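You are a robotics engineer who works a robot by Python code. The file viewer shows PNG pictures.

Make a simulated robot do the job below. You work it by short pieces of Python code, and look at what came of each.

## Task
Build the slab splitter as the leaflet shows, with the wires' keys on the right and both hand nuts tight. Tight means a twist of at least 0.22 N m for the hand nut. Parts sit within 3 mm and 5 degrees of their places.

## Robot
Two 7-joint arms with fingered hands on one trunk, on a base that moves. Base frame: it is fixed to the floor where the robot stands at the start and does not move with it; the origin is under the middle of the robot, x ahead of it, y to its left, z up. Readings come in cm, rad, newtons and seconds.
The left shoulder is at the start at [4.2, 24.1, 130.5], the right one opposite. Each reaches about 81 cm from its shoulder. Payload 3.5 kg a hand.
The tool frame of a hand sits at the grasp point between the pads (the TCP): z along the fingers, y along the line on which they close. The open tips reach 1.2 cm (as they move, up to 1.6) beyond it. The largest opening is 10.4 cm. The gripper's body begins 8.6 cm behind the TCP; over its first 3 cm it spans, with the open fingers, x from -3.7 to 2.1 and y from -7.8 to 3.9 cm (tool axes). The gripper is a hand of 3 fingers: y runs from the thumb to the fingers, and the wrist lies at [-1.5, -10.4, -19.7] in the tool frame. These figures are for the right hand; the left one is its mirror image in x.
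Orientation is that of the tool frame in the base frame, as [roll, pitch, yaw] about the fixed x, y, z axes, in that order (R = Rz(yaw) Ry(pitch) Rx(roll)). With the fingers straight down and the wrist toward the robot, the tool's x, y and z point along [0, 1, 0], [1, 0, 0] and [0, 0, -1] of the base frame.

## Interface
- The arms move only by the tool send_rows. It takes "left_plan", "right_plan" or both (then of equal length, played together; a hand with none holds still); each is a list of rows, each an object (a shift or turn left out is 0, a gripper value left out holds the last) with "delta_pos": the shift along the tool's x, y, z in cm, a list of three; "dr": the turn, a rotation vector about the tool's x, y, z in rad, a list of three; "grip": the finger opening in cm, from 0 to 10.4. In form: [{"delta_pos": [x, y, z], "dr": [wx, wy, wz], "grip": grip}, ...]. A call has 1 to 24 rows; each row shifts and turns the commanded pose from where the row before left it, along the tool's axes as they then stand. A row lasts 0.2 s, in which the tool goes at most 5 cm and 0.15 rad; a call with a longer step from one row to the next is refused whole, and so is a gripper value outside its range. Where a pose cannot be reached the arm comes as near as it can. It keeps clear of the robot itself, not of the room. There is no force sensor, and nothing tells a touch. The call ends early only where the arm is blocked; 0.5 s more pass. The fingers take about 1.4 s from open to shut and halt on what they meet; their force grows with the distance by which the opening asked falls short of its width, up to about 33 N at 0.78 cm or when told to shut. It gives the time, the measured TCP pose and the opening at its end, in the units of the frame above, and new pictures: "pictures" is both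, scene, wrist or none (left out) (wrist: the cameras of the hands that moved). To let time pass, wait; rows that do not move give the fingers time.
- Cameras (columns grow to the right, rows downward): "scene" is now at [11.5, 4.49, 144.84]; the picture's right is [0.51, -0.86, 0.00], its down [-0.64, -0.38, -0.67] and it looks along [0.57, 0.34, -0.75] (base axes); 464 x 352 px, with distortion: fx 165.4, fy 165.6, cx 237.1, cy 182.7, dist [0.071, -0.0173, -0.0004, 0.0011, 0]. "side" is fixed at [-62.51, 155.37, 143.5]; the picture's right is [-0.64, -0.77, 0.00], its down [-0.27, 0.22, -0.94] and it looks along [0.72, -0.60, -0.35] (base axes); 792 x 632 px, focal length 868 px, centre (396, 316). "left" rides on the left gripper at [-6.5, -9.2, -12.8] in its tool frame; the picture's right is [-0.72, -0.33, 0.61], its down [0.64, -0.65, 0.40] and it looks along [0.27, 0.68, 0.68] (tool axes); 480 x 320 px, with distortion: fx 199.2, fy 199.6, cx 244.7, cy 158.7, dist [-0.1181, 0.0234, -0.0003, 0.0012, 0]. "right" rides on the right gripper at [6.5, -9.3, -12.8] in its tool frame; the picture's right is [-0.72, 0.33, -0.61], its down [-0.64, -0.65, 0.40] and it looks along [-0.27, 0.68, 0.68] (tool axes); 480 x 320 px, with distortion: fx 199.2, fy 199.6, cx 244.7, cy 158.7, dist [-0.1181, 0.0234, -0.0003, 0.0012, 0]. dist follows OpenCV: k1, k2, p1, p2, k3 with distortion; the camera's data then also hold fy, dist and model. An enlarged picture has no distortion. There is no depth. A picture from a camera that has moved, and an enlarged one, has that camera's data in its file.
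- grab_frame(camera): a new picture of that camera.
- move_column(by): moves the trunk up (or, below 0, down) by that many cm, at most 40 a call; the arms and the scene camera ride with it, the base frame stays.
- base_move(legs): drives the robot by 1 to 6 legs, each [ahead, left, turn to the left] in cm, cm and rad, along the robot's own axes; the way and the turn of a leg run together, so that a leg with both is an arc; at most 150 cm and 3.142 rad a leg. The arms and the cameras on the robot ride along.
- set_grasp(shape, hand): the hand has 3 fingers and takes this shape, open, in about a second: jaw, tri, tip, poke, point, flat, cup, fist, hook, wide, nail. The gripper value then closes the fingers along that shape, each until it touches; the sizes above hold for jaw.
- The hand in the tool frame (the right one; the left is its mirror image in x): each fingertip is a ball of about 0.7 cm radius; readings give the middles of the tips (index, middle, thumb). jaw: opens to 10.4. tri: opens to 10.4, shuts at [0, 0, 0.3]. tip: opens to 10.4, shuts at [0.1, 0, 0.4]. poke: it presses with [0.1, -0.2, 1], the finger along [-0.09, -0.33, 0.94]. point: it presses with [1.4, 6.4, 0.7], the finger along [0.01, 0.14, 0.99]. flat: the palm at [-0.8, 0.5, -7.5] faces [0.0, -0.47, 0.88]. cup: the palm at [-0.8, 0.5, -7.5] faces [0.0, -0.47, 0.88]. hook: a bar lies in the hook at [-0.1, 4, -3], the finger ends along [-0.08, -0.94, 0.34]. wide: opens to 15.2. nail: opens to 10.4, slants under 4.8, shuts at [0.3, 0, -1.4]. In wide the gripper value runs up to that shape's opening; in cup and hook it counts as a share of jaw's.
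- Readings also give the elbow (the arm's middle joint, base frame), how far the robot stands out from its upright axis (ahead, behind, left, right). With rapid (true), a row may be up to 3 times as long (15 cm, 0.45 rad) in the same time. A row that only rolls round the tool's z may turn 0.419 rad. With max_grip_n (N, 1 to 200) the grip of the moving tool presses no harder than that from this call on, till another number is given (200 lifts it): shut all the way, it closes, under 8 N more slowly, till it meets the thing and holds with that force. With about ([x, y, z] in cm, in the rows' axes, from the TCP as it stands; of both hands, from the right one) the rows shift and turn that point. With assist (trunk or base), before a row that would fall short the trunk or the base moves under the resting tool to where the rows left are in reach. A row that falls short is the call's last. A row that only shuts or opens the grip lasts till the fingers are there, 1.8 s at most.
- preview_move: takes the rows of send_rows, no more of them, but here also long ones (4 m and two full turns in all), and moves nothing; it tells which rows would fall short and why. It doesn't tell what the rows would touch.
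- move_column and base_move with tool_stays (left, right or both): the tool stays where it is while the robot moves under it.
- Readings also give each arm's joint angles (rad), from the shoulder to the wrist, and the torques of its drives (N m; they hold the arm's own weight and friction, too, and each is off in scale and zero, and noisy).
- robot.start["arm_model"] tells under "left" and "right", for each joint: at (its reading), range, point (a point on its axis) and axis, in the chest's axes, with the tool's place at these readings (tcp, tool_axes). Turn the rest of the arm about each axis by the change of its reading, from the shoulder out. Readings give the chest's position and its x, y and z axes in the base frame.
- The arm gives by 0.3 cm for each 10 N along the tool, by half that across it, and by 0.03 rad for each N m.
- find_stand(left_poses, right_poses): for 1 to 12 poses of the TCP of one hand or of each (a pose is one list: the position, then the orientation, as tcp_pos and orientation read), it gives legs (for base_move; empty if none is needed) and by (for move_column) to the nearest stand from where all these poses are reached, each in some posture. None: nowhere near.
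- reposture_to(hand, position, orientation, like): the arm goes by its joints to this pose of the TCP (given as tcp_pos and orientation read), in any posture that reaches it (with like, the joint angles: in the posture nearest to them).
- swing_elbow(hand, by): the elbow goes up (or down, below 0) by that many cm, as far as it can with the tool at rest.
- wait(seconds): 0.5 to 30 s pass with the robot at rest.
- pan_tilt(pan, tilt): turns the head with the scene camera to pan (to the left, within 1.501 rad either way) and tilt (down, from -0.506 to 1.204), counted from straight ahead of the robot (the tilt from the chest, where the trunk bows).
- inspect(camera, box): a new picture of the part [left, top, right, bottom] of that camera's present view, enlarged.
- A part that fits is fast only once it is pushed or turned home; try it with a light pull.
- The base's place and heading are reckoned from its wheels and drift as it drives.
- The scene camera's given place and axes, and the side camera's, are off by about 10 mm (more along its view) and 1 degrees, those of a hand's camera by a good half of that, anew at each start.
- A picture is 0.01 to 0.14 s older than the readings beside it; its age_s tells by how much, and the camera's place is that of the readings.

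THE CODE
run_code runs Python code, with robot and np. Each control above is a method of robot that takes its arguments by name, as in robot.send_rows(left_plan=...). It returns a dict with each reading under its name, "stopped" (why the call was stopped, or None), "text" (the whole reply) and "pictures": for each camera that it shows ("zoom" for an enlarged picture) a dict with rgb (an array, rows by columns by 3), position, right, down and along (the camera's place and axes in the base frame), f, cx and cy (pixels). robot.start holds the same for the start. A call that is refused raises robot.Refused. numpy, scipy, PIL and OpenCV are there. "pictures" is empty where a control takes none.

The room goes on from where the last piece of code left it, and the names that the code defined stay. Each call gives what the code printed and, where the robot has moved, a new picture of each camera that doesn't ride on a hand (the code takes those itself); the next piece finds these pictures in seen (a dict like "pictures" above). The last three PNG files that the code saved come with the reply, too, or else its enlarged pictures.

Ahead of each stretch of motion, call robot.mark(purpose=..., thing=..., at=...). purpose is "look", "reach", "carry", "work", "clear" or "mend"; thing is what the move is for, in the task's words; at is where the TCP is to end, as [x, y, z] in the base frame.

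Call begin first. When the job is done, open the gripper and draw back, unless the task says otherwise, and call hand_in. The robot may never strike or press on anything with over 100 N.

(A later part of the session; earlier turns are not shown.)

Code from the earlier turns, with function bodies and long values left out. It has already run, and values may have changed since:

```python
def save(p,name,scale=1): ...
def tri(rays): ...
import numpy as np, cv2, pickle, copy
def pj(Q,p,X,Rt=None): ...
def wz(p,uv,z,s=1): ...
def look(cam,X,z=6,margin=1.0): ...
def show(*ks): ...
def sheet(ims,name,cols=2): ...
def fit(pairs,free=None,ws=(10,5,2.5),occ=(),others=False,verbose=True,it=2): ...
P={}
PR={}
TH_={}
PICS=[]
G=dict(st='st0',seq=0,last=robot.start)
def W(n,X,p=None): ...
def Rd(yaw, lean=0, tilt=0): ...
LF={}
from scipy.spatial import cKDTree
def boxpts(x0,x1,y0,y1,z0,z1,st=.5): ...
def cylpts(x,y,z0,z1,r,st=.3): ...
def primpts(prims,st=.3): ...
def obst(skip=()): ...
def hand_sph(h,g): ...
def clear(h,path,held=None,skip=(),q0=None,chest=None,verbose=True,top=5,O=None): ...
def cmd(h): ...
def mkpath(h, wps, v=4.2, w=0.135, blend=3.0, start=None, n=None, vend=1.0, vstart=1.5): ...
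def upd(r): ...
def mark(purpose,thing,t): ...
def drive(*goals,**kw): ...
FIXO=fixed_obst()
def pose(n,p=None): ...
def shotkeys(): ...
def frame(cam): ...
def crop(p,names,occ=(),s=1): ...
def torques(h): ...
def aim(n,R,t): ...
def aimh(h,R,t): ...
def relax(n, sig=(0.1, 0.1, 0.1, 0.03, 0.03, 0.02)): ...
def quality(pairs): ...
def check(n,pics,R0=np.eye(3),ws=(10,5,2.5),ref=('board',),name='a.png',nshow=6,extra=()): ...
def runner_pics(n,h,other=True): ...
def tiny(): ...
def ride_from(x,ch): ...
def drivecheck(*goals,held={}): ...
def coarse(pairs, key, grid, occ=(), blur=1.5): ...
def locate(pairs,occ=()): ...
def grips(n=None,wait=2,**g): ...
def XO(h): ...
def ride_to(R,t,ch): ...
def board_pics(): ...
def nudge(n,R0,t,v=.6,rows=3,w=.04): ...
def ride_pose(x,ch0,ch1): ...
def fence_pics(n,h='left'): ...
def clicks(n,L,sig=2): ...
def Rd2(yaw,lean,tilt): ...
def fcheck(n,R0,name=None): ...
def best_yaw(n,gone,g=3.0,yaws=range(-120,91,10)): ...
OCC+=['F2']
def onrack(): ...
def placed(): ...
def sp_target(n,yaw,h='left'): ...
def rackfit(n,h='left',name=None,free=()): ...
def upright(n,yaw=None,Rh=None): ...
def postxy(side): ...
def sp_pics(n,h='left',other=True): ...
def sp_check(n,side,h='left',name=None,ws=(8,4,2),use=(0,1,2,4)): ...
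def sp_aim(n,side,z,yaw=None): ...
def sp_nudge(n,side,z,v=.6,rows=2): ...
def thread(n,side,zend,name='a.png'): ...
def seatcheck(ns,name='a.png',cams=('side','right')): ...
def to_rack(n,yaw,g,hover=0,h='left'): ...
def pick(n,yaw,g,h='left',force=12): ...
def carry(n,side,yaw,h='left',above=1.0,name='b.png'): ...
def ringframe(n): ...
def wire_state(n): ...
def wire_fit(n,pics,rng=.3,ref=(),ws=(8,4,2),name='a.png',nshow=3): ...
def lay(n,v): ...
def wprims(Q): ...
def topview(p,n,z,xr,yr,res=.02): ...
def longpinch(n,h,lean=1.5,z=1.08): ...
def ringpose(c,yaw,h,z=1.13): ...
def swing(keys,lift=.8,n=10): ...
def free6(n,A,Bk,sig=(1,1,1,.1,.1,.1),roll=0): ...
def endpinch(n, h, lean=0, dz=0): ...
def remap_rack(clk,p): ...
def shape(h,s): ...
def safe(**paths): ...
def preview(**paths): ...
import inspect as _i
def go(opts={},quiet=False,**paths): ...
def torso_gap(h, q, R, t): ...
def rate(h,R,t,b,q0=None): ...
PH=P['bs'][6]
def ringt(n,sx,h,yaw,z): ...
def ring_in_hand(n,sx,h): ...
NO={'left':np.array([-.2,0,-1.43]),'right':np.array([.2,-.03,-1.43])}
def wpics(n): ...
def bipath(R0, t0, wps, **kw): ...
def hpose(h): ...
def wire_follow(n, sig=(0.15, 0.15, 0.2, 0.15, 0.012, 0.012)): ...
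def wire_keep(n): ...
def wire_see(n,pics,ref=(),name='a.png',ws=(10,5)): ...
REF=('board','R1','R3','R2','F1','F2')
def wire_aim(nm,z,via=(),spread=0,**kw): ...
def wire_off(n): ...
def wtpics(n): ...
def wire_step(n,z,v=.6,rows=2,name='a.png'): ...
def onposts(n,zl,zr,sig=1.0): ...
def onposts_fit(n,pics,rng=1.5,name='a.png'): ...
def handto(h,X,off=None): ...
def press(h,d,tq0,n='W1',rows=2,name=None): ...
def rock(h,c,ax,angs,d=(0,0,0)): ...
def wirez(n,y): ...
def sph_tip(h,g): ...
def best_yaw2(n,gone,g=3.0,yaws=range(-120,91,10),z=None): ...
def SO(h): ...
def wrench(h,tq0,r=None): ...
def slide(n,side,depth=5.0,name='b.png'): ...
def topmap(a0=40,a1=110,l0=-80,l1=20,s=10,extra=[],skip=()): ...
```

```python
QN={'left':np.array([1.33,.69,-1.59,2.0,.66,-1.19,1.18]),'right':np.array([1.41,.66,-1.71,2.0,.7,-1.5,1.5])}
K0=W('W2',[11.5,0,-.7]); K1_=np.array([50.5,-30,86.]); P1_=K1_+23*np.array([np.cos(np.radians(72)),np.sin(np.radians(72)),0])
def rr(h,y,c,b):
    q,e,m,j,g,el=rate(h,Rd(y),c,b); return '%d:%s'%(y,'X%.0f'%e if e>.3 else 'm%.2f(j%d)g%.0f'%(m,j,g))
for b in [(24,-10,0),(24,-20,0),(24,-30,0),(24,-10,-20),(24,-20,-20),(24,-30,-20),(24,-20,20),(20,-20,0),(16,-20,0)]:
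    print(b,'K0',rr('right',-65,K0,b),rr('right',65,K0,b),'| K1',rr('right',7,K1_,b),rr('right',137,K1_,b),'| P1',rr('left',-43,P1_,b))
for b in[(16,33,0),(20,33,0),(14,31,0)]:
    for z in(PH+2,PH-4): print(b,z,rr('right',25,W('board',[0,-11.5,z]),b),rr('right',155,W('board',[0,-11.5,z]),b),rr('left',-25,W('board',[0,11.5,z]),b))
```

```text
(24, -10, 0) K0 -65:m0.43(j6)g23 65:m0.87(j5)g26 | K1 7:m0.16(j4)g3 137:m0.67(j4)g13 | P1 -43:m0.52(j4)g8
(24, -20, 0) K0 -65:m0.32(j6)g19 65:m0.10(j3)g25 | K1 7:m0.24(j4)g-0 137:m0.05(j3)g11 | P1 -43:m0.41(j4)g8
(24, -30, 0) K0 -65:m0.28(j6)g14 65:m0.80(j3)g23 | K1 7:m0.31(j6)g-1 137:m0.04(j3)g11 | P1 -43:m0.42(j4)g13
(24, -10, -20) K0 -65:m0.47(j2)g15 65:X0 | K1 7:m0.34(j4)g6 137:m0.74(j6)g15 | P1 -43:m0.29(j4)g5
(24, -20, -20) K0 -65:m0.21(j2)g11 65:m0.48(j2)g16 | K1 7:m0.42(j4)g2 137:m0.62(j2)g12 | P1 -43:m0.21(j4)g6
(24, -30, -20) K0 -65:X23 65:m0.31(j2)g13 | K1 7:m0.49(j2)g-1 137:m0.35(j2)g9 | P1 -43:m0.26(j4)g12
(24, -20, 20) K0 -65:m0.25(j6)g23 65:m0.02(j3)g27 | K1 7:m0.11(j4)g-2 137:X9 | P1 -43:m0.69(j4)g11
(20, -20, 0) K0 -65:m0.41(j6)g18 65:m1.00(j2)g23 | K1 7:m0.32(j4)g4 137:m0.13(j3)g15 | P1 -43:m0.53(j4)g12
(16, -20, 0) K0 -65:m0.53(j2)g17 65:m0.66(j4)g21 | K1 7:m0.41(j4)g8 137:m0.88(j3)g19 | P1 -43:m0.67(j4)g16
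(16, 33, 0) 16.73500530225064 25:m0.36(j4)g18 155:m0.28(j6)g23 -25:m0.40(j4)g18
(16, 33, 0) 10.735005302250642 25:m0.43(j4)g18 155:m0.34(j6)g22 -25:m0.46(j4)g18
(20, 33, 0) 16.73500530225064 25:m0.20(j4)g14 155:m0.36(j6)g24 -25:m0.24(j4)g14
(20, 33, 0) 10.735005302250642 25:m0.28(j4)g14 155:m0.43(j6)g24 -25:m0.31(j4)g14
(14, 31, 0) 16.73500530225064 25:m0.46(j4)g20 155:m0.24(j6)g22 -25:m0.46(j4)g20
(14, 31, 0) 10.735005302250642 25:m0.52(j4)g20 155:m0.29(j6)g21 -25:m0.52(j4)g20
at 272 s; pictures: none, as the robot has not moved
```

```python
t0=cmd('left')[1]; pl=mkpath('left',[(None,t0+[0,0,4.5]),(Rd(-30),[56,48,108])],blend=2)
mark('clear','red spacer',pl[-1][1]); go(left=pl); seatcheck(['Rd1','Rd2'],None,cams=('side','right'))
drivecheck((16,-10,0)); mark('reach','wire',W('W2',[11.5,0,0])); r=drive((16,-10,0))
pics=[look('scene',W('board',[0,0,3]),5),look('left',W('board',[0,-4,2]),1.5)]
locate([(m,p) for m in REF+('W1','K1') for p in pics[:1]],OCC)
ps=[look('scene',W('W2',[0,0,0]),4),look('scene',W('W3',[-8,0,0]),6),look('side',W('W2',[8,0,0]),6),frame('right'),frame('left')]
sheet([crop(p,['W2','W3'],[]) for p in ps]+[crop(pics[0],['board'],OCC)],'a.png',3)
```

```text
left t=273.5 at [ 55.83  48.05 108.2 ] off [-0.17  0.05  0.2 ] [ 0.001 -0.005  0.001] open 2.91 q [ 1.48  0.99 -1.52  2.35  0.96 -1.15  0.92]
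  fit Rd1/si 64:0.25 Rd1/ri 59:0.29
   Rd1 [-0.015 11.505  4.207]
  fit Rd2/si 57:0.40
   Rd2 [  0.007 -11.504   4.206]
max a 16.1 [(('left', 'board'), 4.6), ((53, -12), 10.6), (('left', 'Rd2'), 13.4), (('left', 'Rd1'), 13.4), (('left', 'F2'), 13.4)]
base [15.458 -9.4   -0.007] None []
  fit board/sc 185:0.50 R1/sc 117:0.26 R3/sc 144:0.20 R2/sc 151:0.17 F1/sc 150:0.24 F2/sc 151:0.37 W1/sc 138:0.40 K1/sc 60:0.53
  moved by [ 0.2   -0.6   -0.006] base [15.592 -9.932 -0.013]
at 276 s; pictures: scene, side, a.png
```

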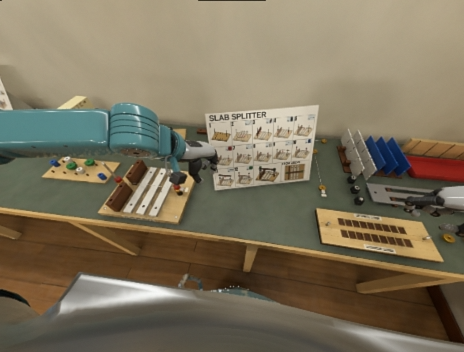

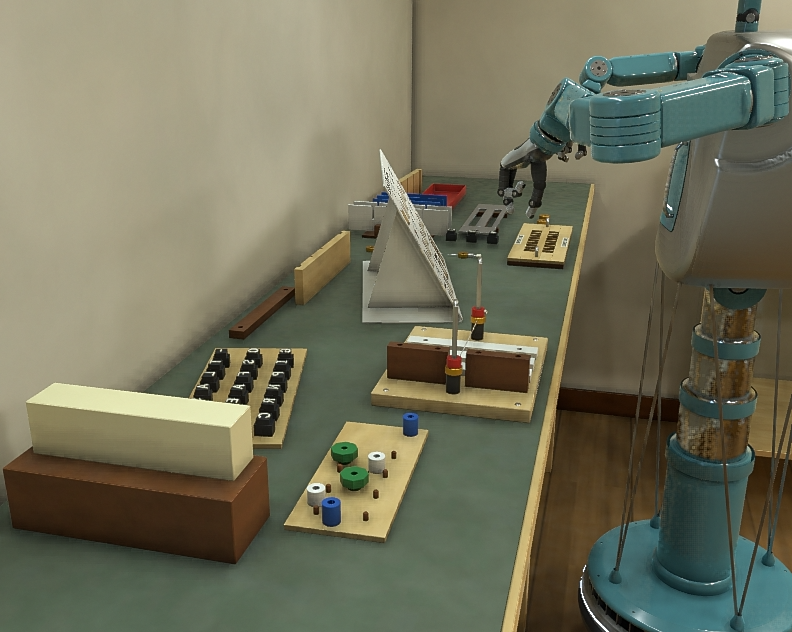

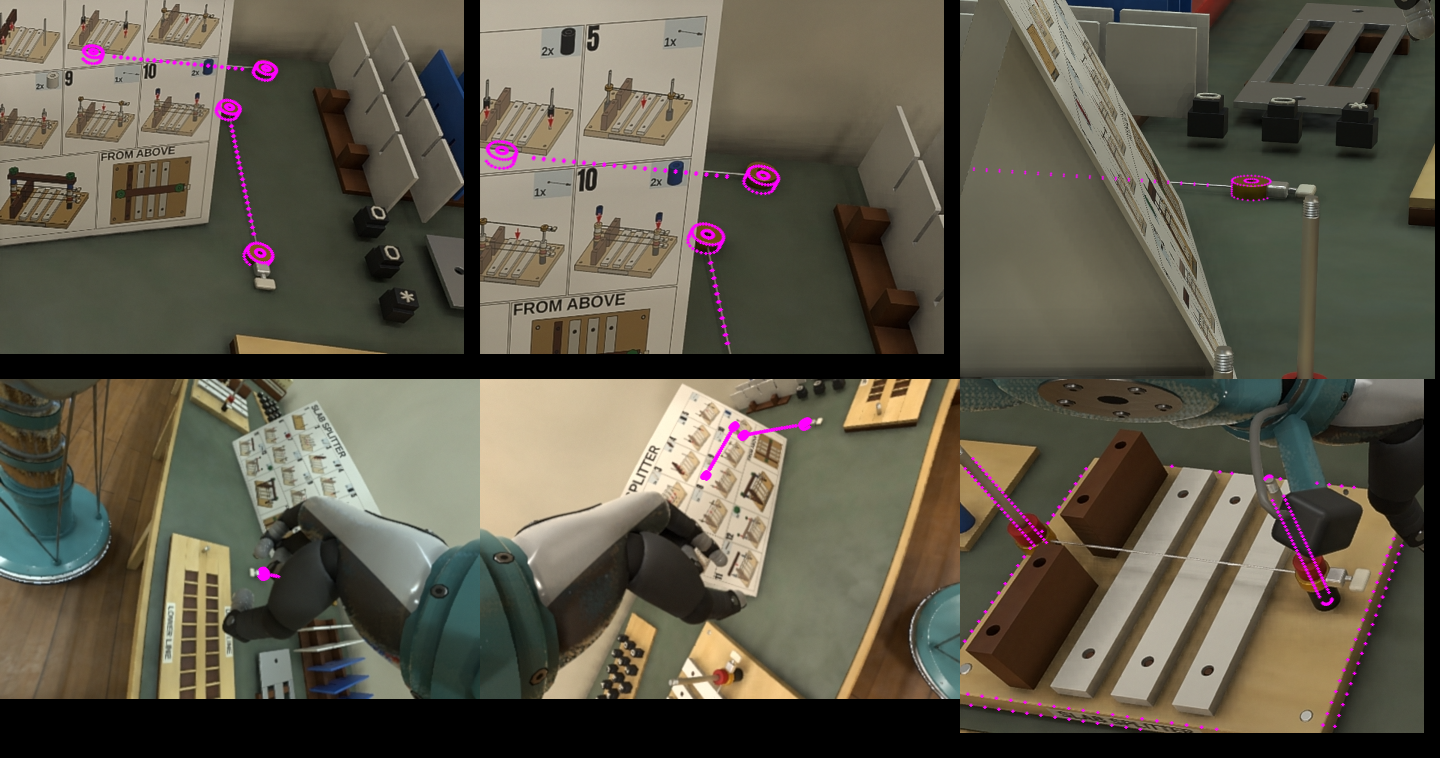

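```python
pw=[look('scene',W('W2',[11.5,0,0]),6),look('scene',W('W2',[-11.5,0,0]),6),look('side',W('W2',[11.5,0,0]),6),look('right',W('W2',[11.5,0,0]),5)]
lay('W2',list(P['W2'])); k=TH_['W2']['k']; PR[k][1][:]=[.5,.5,.02]
fit([('W2',p) for p in pw[:3]],[k],ws=(8,4,2),occ=['W2'],verbose=False); quality([('W2',p) for p in pw]); wire_state('W2')
p=look('scene',np.array([LF[k] for k in('TL','TR','BL','BR')]),6,1.25); im=cv2.resize(p['rgb'],None,fx=2.5,fy=2.5,interpolation=cv2.INTER_CUBIC)
for k,X in LF.items():
    u=pj(P,p,X)[0]; cv2.circle(im,tuple(((u+.5)*2.5).astype(int).tolist()),4,(255,0,255),-1)
for X in [(63.5,-34,88.4),(50,-34,88.4),(56.8,-37.3,91.2)]:
    u=pj(P,p,np.array(X))[0]; cv2.circle(im,tuple(((u+.5)*2.5).astype(int).tolist()),4,(0,255,255),-1)
save(im,'a.png')
q=look('scene',np.array([60,-38,88.]),5); im=cv2.resize(q['rgb'],None,fx=1.5,fy=1.5)
for X in [(63.5,-34,88.4),(50,-34,88.4),(56.8,-37.3,91.2),(46,-30,86),(46,-20,86)]:
    u=pj(P,q,np.array(X))[0]; cv2.circle(im,tuple(((u+.5)*1.5).astype(int).tolist()),3,(0,255,255),-1)
save(im,'b.png')
```

```text
fit W2/sc 104:0.16 W2/sc 99:0.40 W2/si 84:0.46
  W2 plain [ 96.53 -38.77  86.  ] keyed [ 73.53 -38.96  86.  ] pitch 0.0 roll 0.0 yaw -179.5 k [ 85.034 -38.87    3.15 ]
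at 276 s; pictures: a.png, b.png
```

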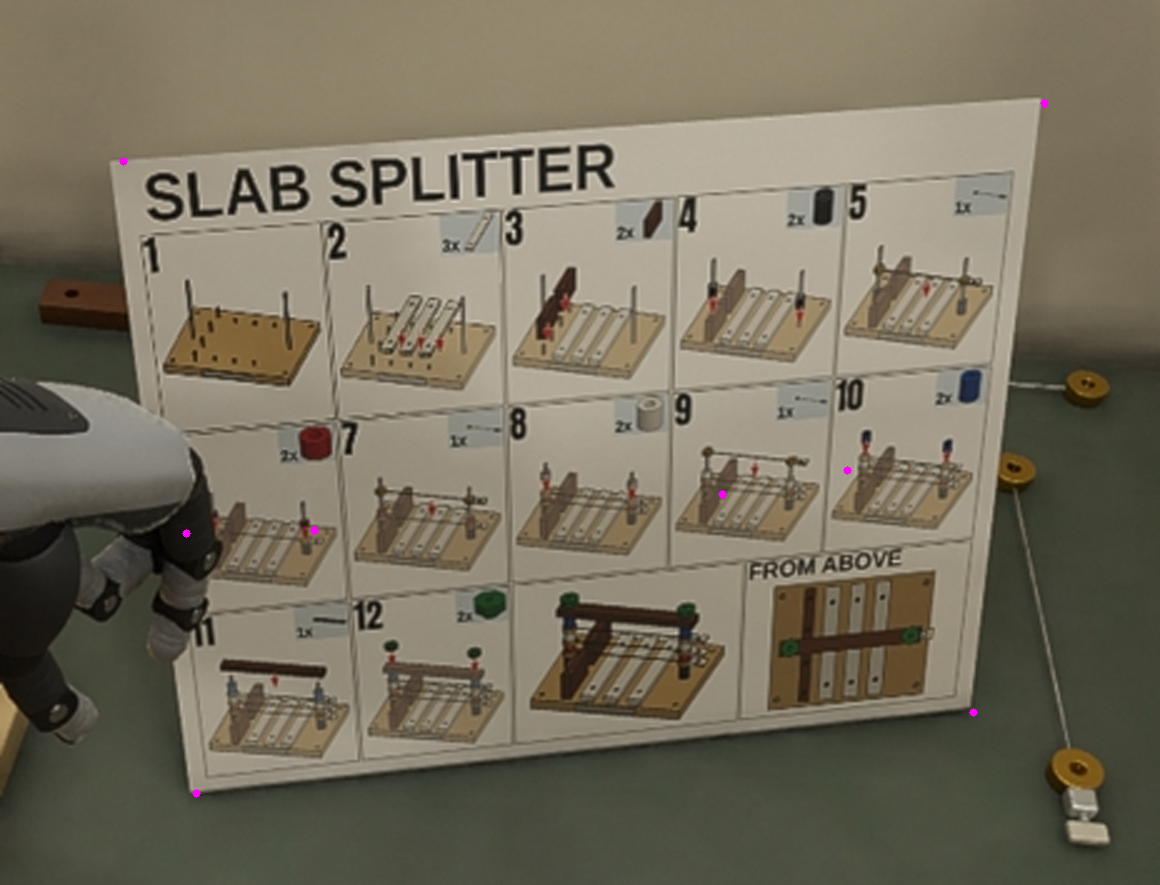

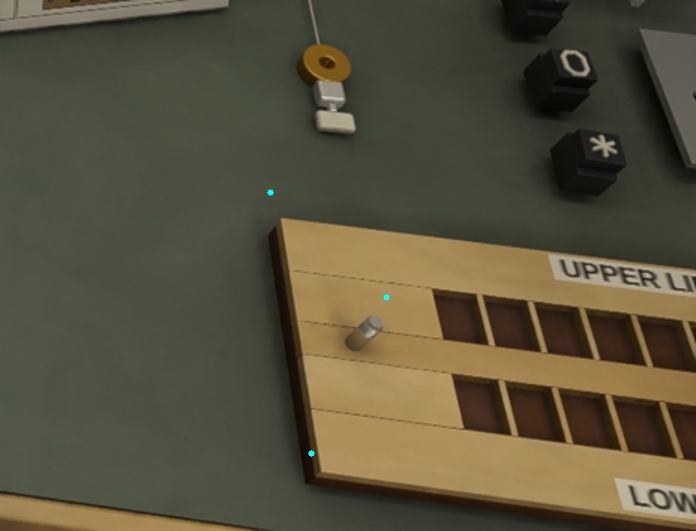

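```python
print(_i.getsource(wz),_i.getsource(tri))
s_=look('side',np.array([57,-35,88.]),6); save(s_['rgb'],'a.png')
for uv in[(281,218),(320,473)]: print([wz(q,uv,z,1.5).round(2) for z in(87.6,88,88.4)])
for uv in[(269,233),(306,483)]: print(wz(q,uv,86,1.5).round(2))
print([wz(q,(374,322),z,1.5).round(2) for z in(90.5,91.2)],wz(q,(355,340),88,1.5))
```

```text
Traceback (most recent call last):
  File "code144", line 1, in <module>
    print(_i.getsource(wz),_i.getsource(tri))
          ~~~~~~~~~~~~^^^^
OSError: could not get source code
at 276 s; pictures: none, as the robot has not moved
```

```python
s_=look('side',np.array([57,-35,88.]),6); save(s_['rgb'],'a.png')
for uv in[(281,218),(320,473)]: print([wz(q,uv,z,1.5).round(2) for z in(87.6,88,88.4)])
for uv in[(269,233),(306,483)]: print(wz(q,uv,86,1.5).round(2))
print([wz(q,(374,322),z,1.5).round(2) for z in(90.5,91.2)],wz(q,(355,340),88,1.5))
```

```text
[array([ 62.54, -34.72,  87.6 ]), array([ 62.29, -34.54,  88.  ]), array([ 62.04, -34.36,  88.4 ])]
[array([ 49.44, -34.64,  87.6 ]), array([ 49.28, -34.46,  88.  ]), array([ 49.12, -34.27,  88.4 ])]
[ 62.52 -34.71  86.  ]
[ 49.49 -34.66  86.  ]
[array([ 55.8, -36.9,  90.5]), array([ 55.44, -36.53,  91.2 ])] [ 56.034 -37.13   88.   ]
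at 276 s; pictures: a.png
```

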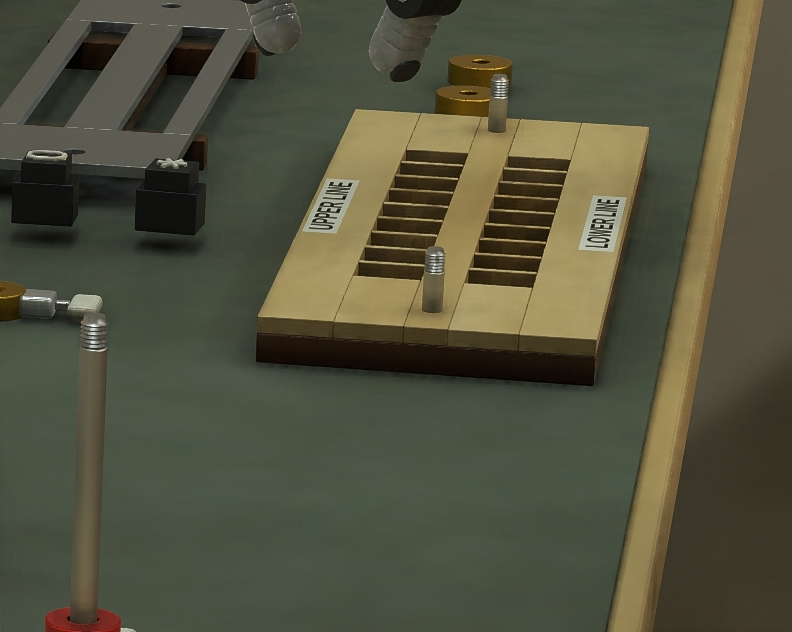

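```python
FIXO['stamp']=cKDTree(boxpts(49.5,62.5,-71,-34.7,86,87.8)); FIXO['stamp2']=cKDTree(np.vstack([cylpts(56,y,86,90.3,.5) for y in(-37.2,-67.8)]))
src11='''
_hand_sph0=globals().get('_hand_sph0',hand_sph); SHP={}
def hand_sph(h,g):
    sh=SHP.get(h,G['last'][h+'_shape']); S,N=_hand_sph0(h,g); s=1 if h=='right' else -1
    if sh not in('nail','tip','poke'): return S,N
    keep=[i for i,n in enumerate(N) if n not in('index','middle','thumb')]; S=list(S[keep]); N=[N[i] for i in keep]; g=max(g,2.0) if g==0 else g; y=g/2+.7
    if sh=='nail': ch={'index':[(.25*s,y,-1.42),(.4*s,y+1.7,-2.3),(.6*s,y+2.3,-4.6),(s,2.2,-8)],'thumb':[(.15*s,-y-.05,-1.5),(.1*s,-y-1.9,-1.85),(0,-y-1.6,-5),(0,-3.2,-8.5)]}
    elif sh=='tip': ch={'index':[(.05*s,y,.4),(.2*s,y+1.0,-1.3),(.5*s,y+2.0,-3.9),(s,2.2,-8)],'thumb':[(0,-y-.05,.35),(0,-y-.9,-1.4),(0,-y-1.4,-4.5),(0,-3.2,-8.5)]}
    else: ch={'index':[(.13*s,.53,.49),(.3*s,1.3,-1.3),(.6*s,2.4,-3.8),(s,2.2,-8)],'thumb':[(1.08*s,.1,-3.9),(.8*s,-1.6,-3.2),(0,-3.5,-5),(0,-3.2,-8.5)]}
    ch['middle']=[(-.9*s,-.4,-4.8),(-.9*s,.6,-3.1),(-1.1*s,3.1,-3.5),(-1.6*s,2.2,-8)]
    for k,c in ch.items():
        for j,(a,b) in enumerate(zip(c[:-1],c[1:])):
            for u in np.linspace(0,1,4): S.append([*(np.array(a)*(1-u)+np.array(b)*u),.73 if j==0 else .8 if j==1 else 1.0 if k!='thumb' else 1.5]); N.append(k)
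    return np.array(S),N
def wire_on(Kxy,th,lift,end=1):
    # pose of a wire whose ring `end` is at Kxy, lifted; the other ring lies on the bench in direction th
    p=np.arcsin(lift/24.3); x=-np.array([np.cos(np.radians(th))*np.cos(p),np.sin(np.radians(th))*np.cos(p),-np.sin(p)])*end
    y=np.cross([0,0,1.],x); y/=np.linalg.norm(y); R=np.c_[x,y,np.cross(x,y)]; return R,np.r_[Kxy[:2],P['tab'][0]+lift]-end*11.5*x
def pinch_pose(n,sx,h,yaw,lean=2.0,z=.67):
    R=Rd(yaw,lean); c=W(n,[11.5*sx,0,.5]); c[2]=P['tab'][0]+z; return R,c-R@NO[h]
'''
exec(src11); open('sp.py','a').write(src11)
NO={'left':np.array([-.24,-.05,-1.43]),'right':np.array([.28,-.08,-1.43])}
Rg,tg=pinch_pose('W2',1,'right',-65)
pr=mkpath('right',[(Rd(-45),[66,-41,99],3.4),(Rg,tg+[0,0,6],3.4),(Rg,tg+[0,0,2.6],3.4,2)],blend=3)
q=clear('right',pr); print(safe(right=pr))
Rw,tw=pose('W2'); Rin,tin=Rg.T@Rw,Rg.T@(tw-tg)
WP=[((73.3,-38.9),.5,1.6),((66,-34.5),-11,2.6),((58,-30.5),-19,2.6),((51.5,-29),-19,2.6),((49.2,-28.5),-5,2.6),((48.6,-28.5),25,2.4),((51,-28.5),75,1.0)]
def hand_wp(Rin,tin,WP,end=1):
    o=[]
    for K,th,lf in WP: R,t=wire_on(K,th,lf,end); Rh=R@Rin.T; o.append((Rh,t-Rh@tin))
    return o
pd=mkpath('right',hand_wp(Rin,tin,WP),start=(Rg,tg,0),v=2,w=.1,blend=2)
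held=primpts(TH_['W2']['prims'](P),.4)@Rin.T+tin
q=clear('right',pd,held,skip=['W2'],q0=q,top=9)
save(topmap(extra=[(held[::4]@R.T+t,(0,140,0)) for R,t,g in pd[::2]],skip=['W2']),'a.png'); print(len(pd))
```

```text
right rows 20 ik err 0.00 limit (0.34, 4) q [ 1.07  0.4  -1.36  1.04  0.46 -1.48  1.9 ] elbow [ 44. -43. 116.] | [('W2', 1.8, 'thumb', 19), ('table', 2.5, 'thumb', 19), ('leaflet', 5.1, 'camera', 19), ('leaflet', 5.4, 'thumb', 19), ('type', 5.7, 'index', 19)]
True
right rows 30 ik err 0.00 limit (0.03, 6) q [ 0.7   0.93 -1.51  2.15  0.04 -1.14  1.36] elbow [ 32. -56. 115.] | [('table', -0.0, 'HELD', 23), ('stamp', 0.9, 'HELD', 6), ('stamp', 0.9, 'index', 7), ('table', 1.0, 'index', 29), ('leaflet', 1.5, 'HELD', 18), ('stamp2', 2.2, 'middle', 9), ('leaflet', 4.1, 'camera', 0), ('stamp2', 4.6, 'HELD', 6), ('stamp2', 5.0, 'palm', 9)]
30
at 276 s; pictures: scene, side, a.png
```

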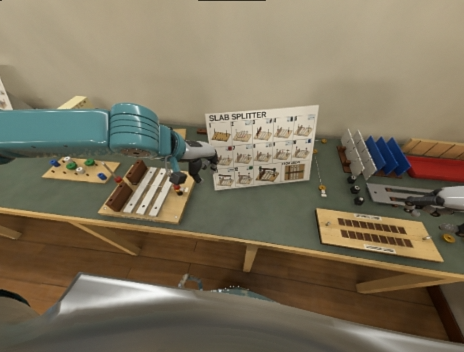

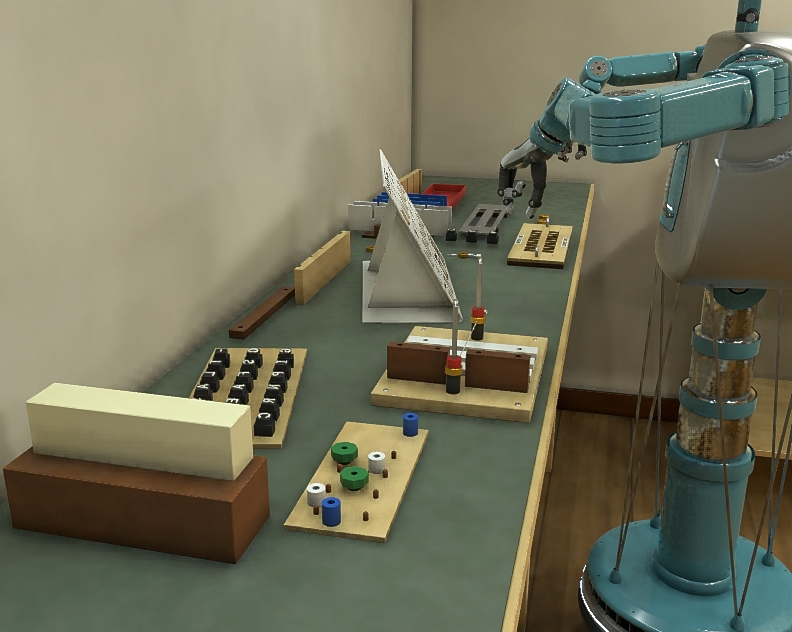

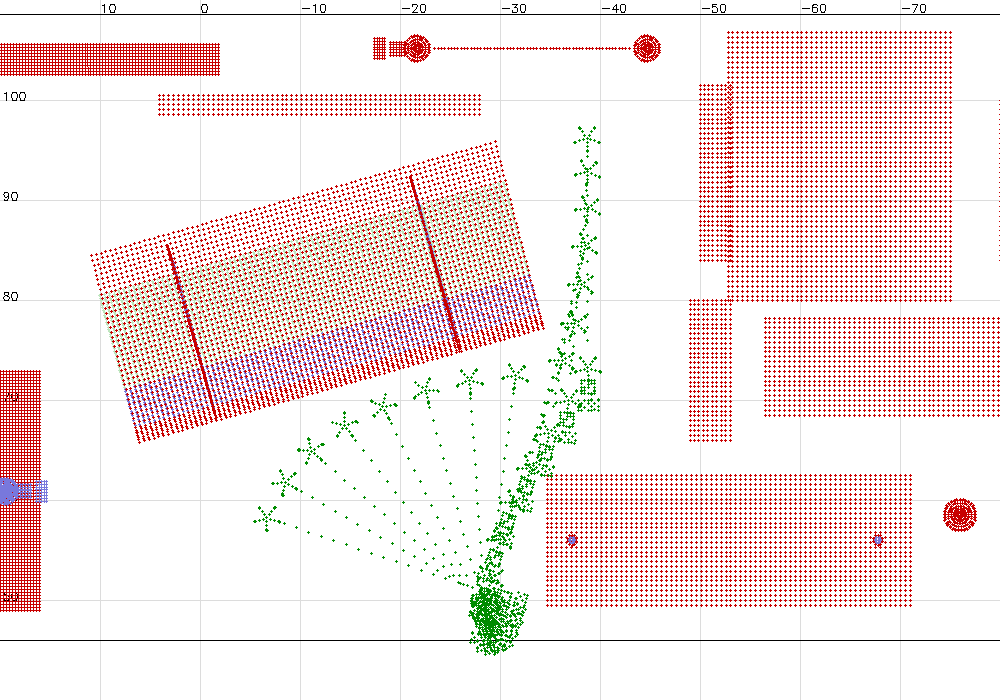

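```python
r=preview(right=pr[::4]+pd[1::2]+pd[-1:]); print(r['text'][:900])
```

```text
every row is in reach
right fingertips at the last pose, as now bent (base frame): [[58.8, 9.2, 87.7], [57.4, 6.4, 91.0], [55.3, 5.5, 87.7]]
at 276 s; pictures: scene, side
```

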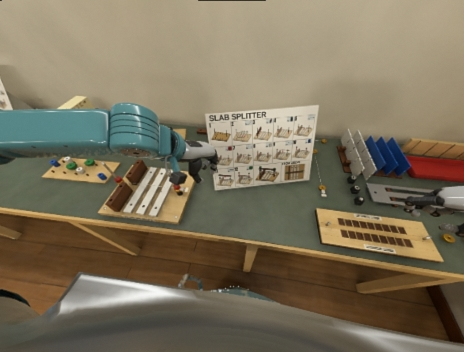

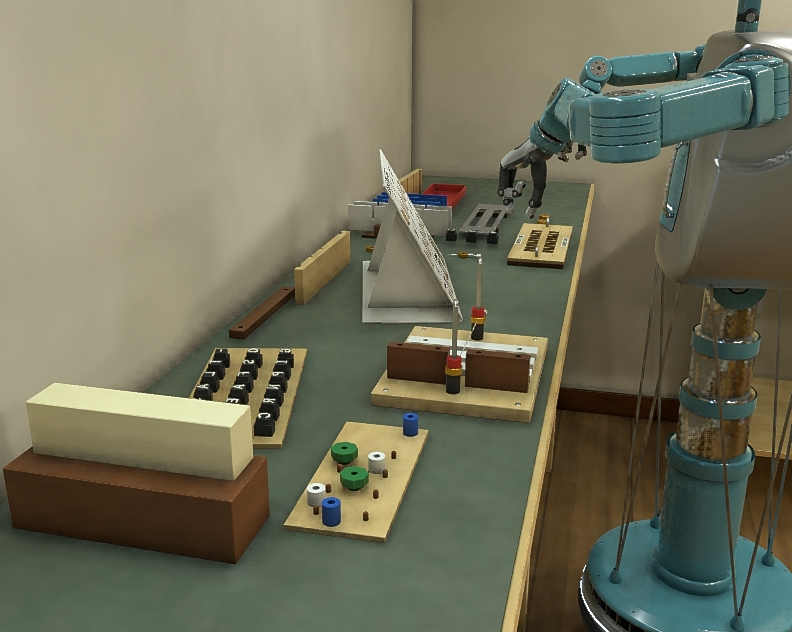

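```python
mark('reach','wire',tg); shape('left','nail'); go(right=pr)
def ring_look(n,sx,h,name='a.png',side=True):
    X=W(n,[11.5*sx,0,.5]); pics=[look(h,X+[0,0,.7],3),look(h,W(n,[5*sx,0,0]),1.5),look('scene',X,6)]+([look('side',X)] if side else [])
    prs=[(n,p) for p in pics[:2]]; key=['n%s%d'%(h,G['seq'])]
    fit(prs,key,ws=(16,8,4,2),occ=[n],verbose=False); quality(prs); show(*key); c=ring_in_hand(n,sx,h)
    sheet([crop(p,[n],[n]) for p in pics],name,2); return c
ring_look('W2',1,'right')
```

```text
shape left nail 9.26 [[0.01, 5.74, 0.21], [0.78, -0.41, -4.69], [0.04, -5.89, 0.23]] None
  right t=281.8 at [ 73.03 -39.12  87.57] off [-0.31  0.08 -0.27] [-0.001  0.002 -0.001] open 3.55 q [ 1.24  0.41 -1.72  1.05  0.72 -1.39  2.04]
  fit W2/ri 71:0.23 W2/ri 90:0.21
nright143 [ 0.187 -0.029  0.041 -0.    -0.001  0.002] +- [0.041 0.051 0.06  0.002 0.002 0.002]
   right ring [ 0.34 -0.1   1.11] tips mid [ 0.18 -0.06 -1.46] open 3.55 TCPw [ 73.25 -39.16  87.61] cmd [ 73.34 -39.2   87.84]
at 286 s; pictures: scene, side, a.png
```

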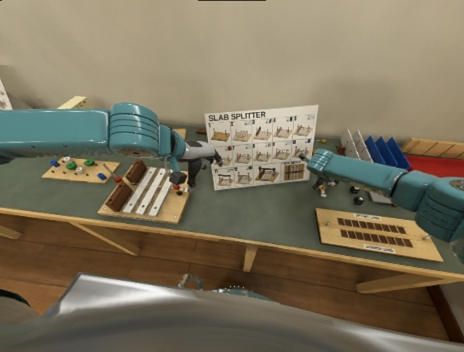

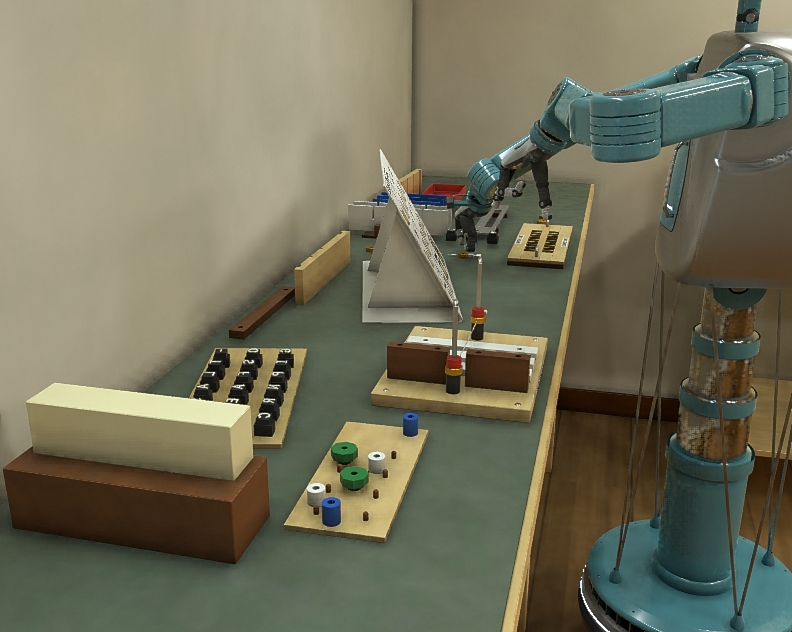

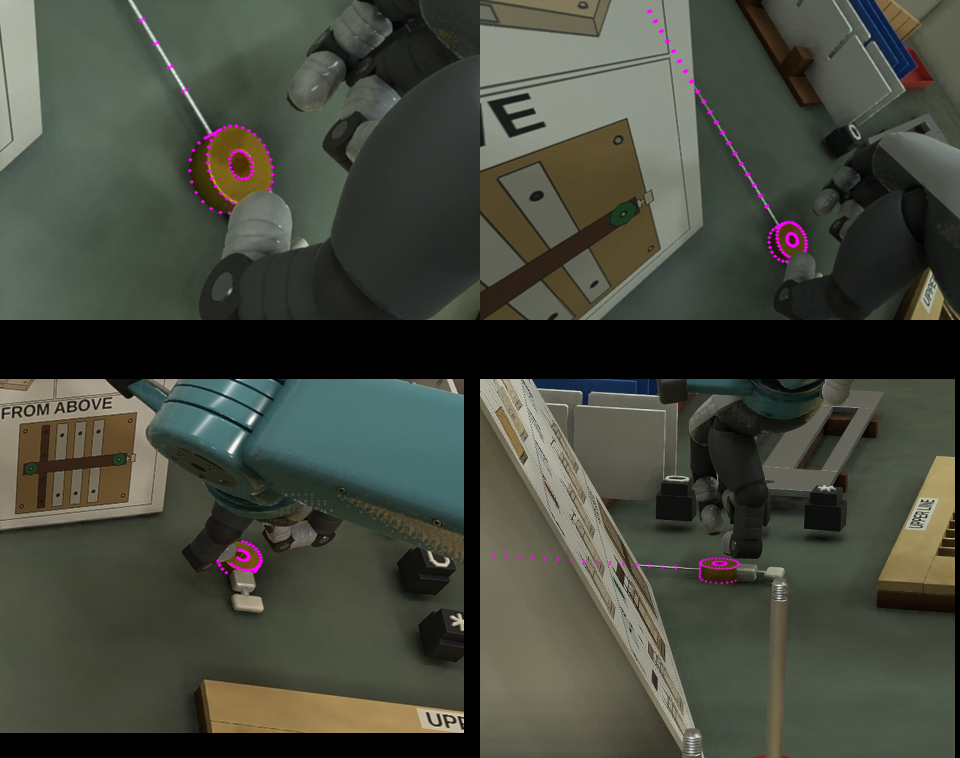

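```python
def pinch_down(n,sx,h,yaw,lean=2.0,z=.67,force=5):
    Rg,tg=pinch_pose(n,sx,h,yaw,lean,z); Rh,th=aimh(h,Rg,tg); tq=torques(h); mark('reach','wire',tg)
    go(**{h:mkpath(h,[(Rh,th+[0,0,1.6]),(Rh,th)],v=1.1,blend=.6,vend=.7)}); print('  force',wrench(h,tq).round(1),G['last'][h+'_fingertips'])
    grips(force,wait=2,**{h:0}); print('  force',wrench(h,tq).round(1))
pinch_down('W2',1,'right',-65)
c=ring_look('W2',1,'right')
```

```text
right t=287.6 at [ 73.35 -39.23  85.36] off [-0.07  0.01 -0.12] [-0.004  0.002  0.004] open 3.51 q [ 1.19  0.36 -1.72  0.94  0.71 -1.32  2.03]
  force [ 1.3 -0.7 -2.2] [[0.27, 2.38, -1.46], [-0.82, -0.35, -4.67], [0.08, -2.49, -1.47]]
  grip right 1.92 [[0.27, 1.67, -1.29], [-0.74, -0.29, -5.64], [0.14, -1.86, -1.49]] None
  force [ 0.3 -0.2  0. ]
  fit W2/ri 58:0.33 W2/ri 78:0.39
nright145 [-0.011  0.042 -0.026  0.    -0.002 -0.002] +- [0.037 0.054 0.058 0.002 0.002 0.002]
   right ring [ 0.28 -0.07 -1.13] tips mid [ 0.2  -0.1  -1.39] open 1.92 TCPw [ 73.33 -39.18  85.37] cmd [ 73.42 -39.24  85.47]
at 295 s; pictures: scene, side, a.png
```

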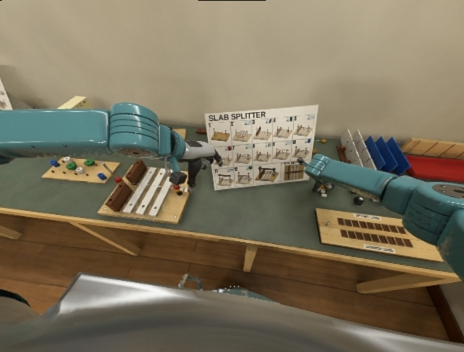

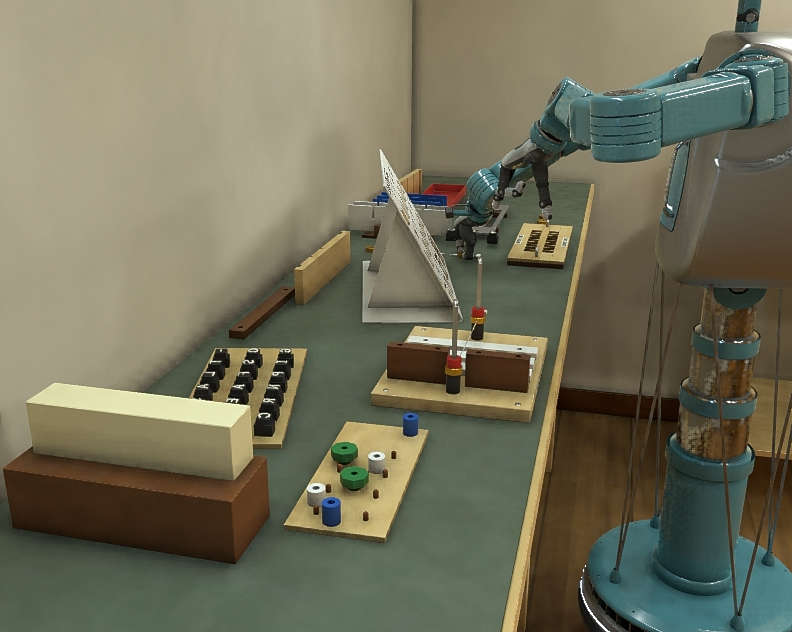

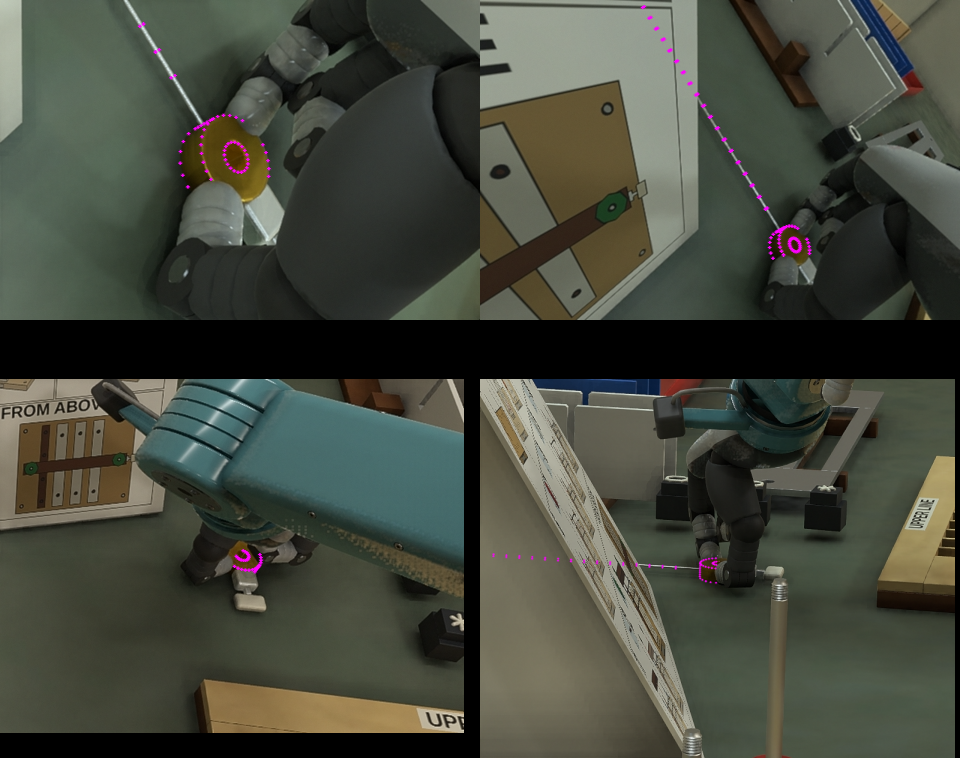

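```python
def drag_path(n,h,WP,end=1,**kw):
    Rw,tw=pose(n); Rh,th=hpose(h); Rin,tin=Rh.T@Rw,Rh.T@(tw-th); G['in']=(Rin,tin); Rc,tc=cmd(h)
    wp=[(R@Rh.T@Rc,t+(tc-th)) for R,t in hand_wp(Rin,tin,WP,end)]; pd=mkpath(h,wp,**kw)
    clear(h,pd,primpts(TH_[n]['prims'](P),.4)@Rin.T+tin,skip=[n],top=7); return pd
def drag_see(n,h,name='a.png',sig=(.3,.3,.2,.1,.03,.06)):
    Rh,th=hpose(h); R,t=Rh@G['in'][0],Rh@G['in'][1]+th; A,K=t-11.5*R[:,0],t+11.5*R[:,0]; free6(n,A,K,sig,np.arcsin(R[2,1])); k=TH_[n]['k']
    g=K if h=='right' else A; f=A if h=='right' else K
    pics=[look(h,g+[0,0,.5],3),look(h,(A+K)/2,1.3),look('scene',f,6),look('scene',g,6),look('side',f),look('side',g)]; prs=[(n,p) for p in pics]
    fit(prs,[k]+shotkeys()[1:],ws=(14,8,4,2),occ=[n],verbose=False); quality(prs); wire_state(n); ring_in_hand(n,1 if h=='right' else -1,h)
    sheet([crop(p,[n],[n]) for p in pics],name,3)
pd=drag_path('W2','right',WP[:3],v=1.8,w=.08,blend=1.5,vstart=.8,vend=1)
if safe(right=pd):
    mark('carry','wire',pd[-1][1]); go(right=pd); drag_see('W2','right')
```

```text
right rows 12 ik err 0.00 limit (0.1, 6) q [ 1.11  0.42 -1.62  1.53  0.87 -1.91  2.61] elbow [ 45. -44. 117.] | [('table', 0.1, 'HELD', 0), ('stamp', 1.0, 'index', 8), ('stamp', 1.1, 'HELD', 7), ('table', 1.3, 'index', 0), ('stamp2', 2.4, 'middle', 11), ('leaflet', 2.5, 'HELD', 8), ('leaflet', 4.1, 'camera', 0)]
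  right t=300.4 at [ 57.75 -30.67  88.  ] off [-0.02  0.01 -0.1 ] [-0.003  0.004 -0.002] open 1.94 q [ 1.13  0.42 -1.64  1.53  0.89 -1.9   2.62]
  fit W2/ri 56:0.41 W2/ri 117:0.51 W2/sc 10:0.55 W2/sc 51:0.41 W2/si 101:0.63 W2/si 60:0.51
  W2 plain [ 79.72 -38.24  86.13] keyed [ 58.1  -30.74  88.52] pitch 6.0 roll 4.0 yaw 160.9 k [ 0.038 -0.179 -0.008  0.069  0.006  0.001]
   right ring [ 0.2   0.14 -0.92] tips mid [ 0.28 -0.12 -1.44] open 1.94 TCPw [ 57.86 -30.61  88.12] cmd [ 57.76 -30.67  88.1 ]
at 305 s; pictures: scene, side, a.png
```

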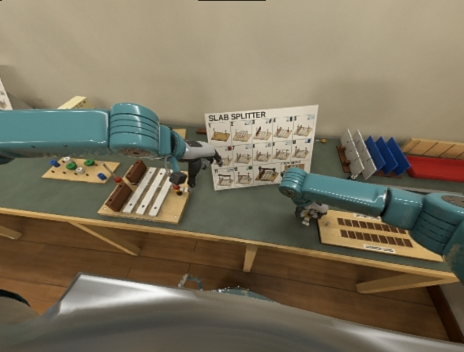

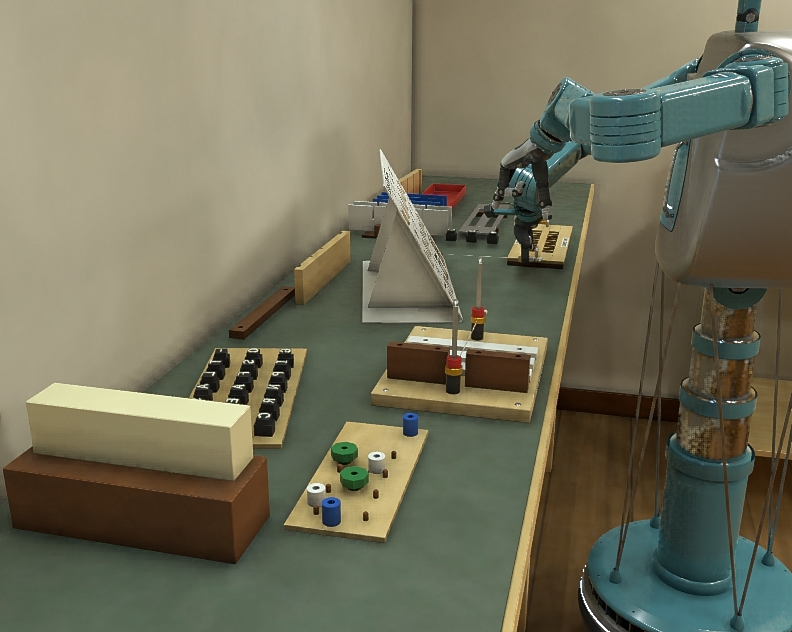

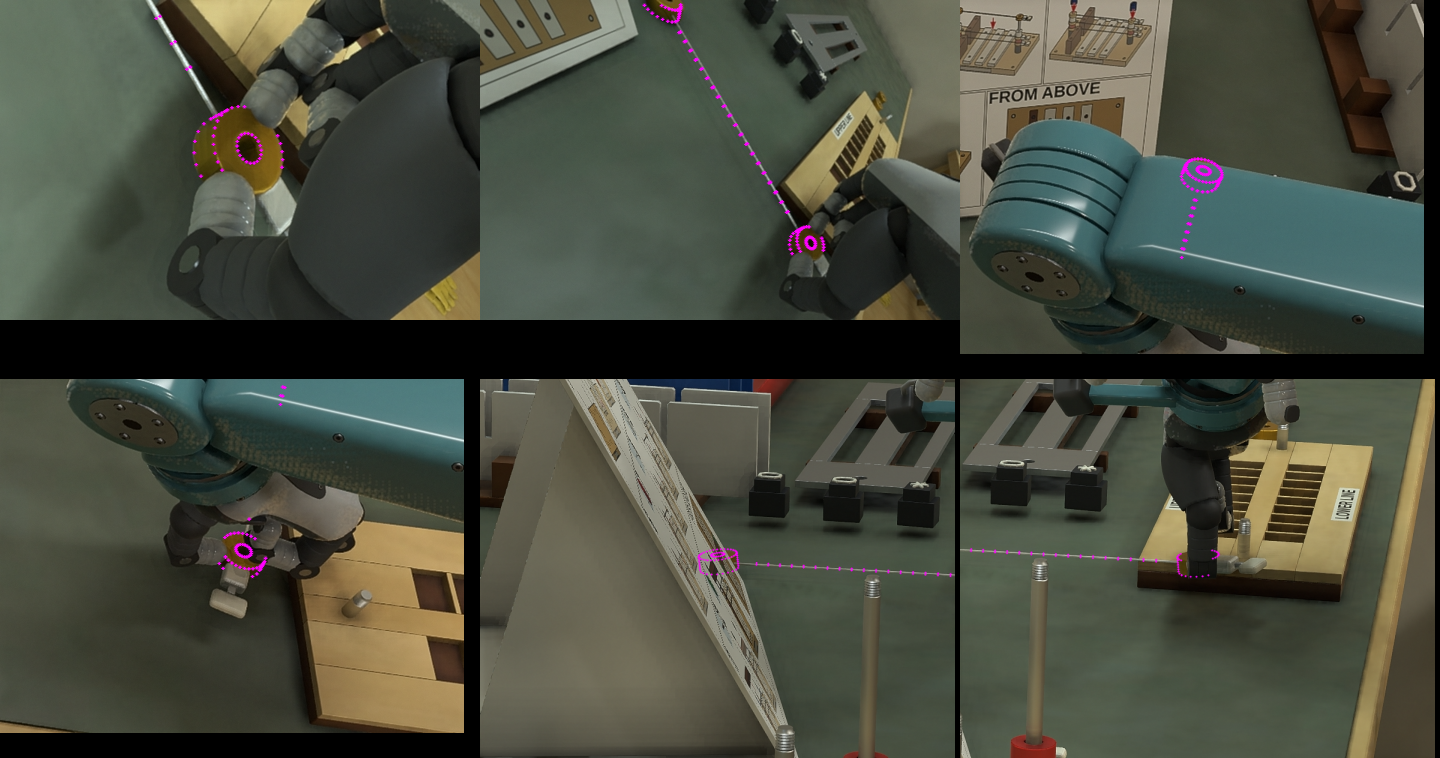

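```python
WP2=WP[3:6]+[((51.5,-28),70,1.0),((52.5,-27.5),80,0.02)]
Rc,tc=cmd('right'); Rh,th=hpose('right'); Rin,tin=G['in']; tin=tin+[0,0,.2]
pd=mkpath('right',[(R@Rh.T@Rc,t+(tc-th)) for R,t in hand_wp(Rin,tin,WP2)],v=1.8,w=.1,blend=1.5,vstart=1,vend=.7)
if safe(right=pd):
    mark('carry','wire',pd[-1][1]); go(right=pd); G['in']=(Rin,tin); drag_see('W2','right')
```

```text
right t=312.7 at [ 52.54 -27.82  85.57] off [-0.03 -0.    0.01] [-0.001 -0.001 -0.002] open 1.91 q [ 1.25  0.83 -2.15  2.08  0.   -0.98  1.75]
  fit W2/ri 57:0.20 W2/ri 121:0.26 W2/sc 104:0.34 W2/sc 87:0.12 W2/si 171:0.31 W2/si 171:0.35
  W2 plain [56.66 -4.95 86.  ] keyed [ 52.52 -27.57  86.05] pitch 0.1 roll 1.5 yaw -100.4 k [ 0.155  0.    -0.019  0.028 -0.006 -0.001]
   right ring [ 0.22  0.06 -1.01] tips mid [ 0.22 -0.05 -1.36] open 1.91 TCPw [ 52.54 -27.78  85.53] cmd [ 52.57 -27.81  85.57]
at 318 s; pictures: scene, side, a.png
```

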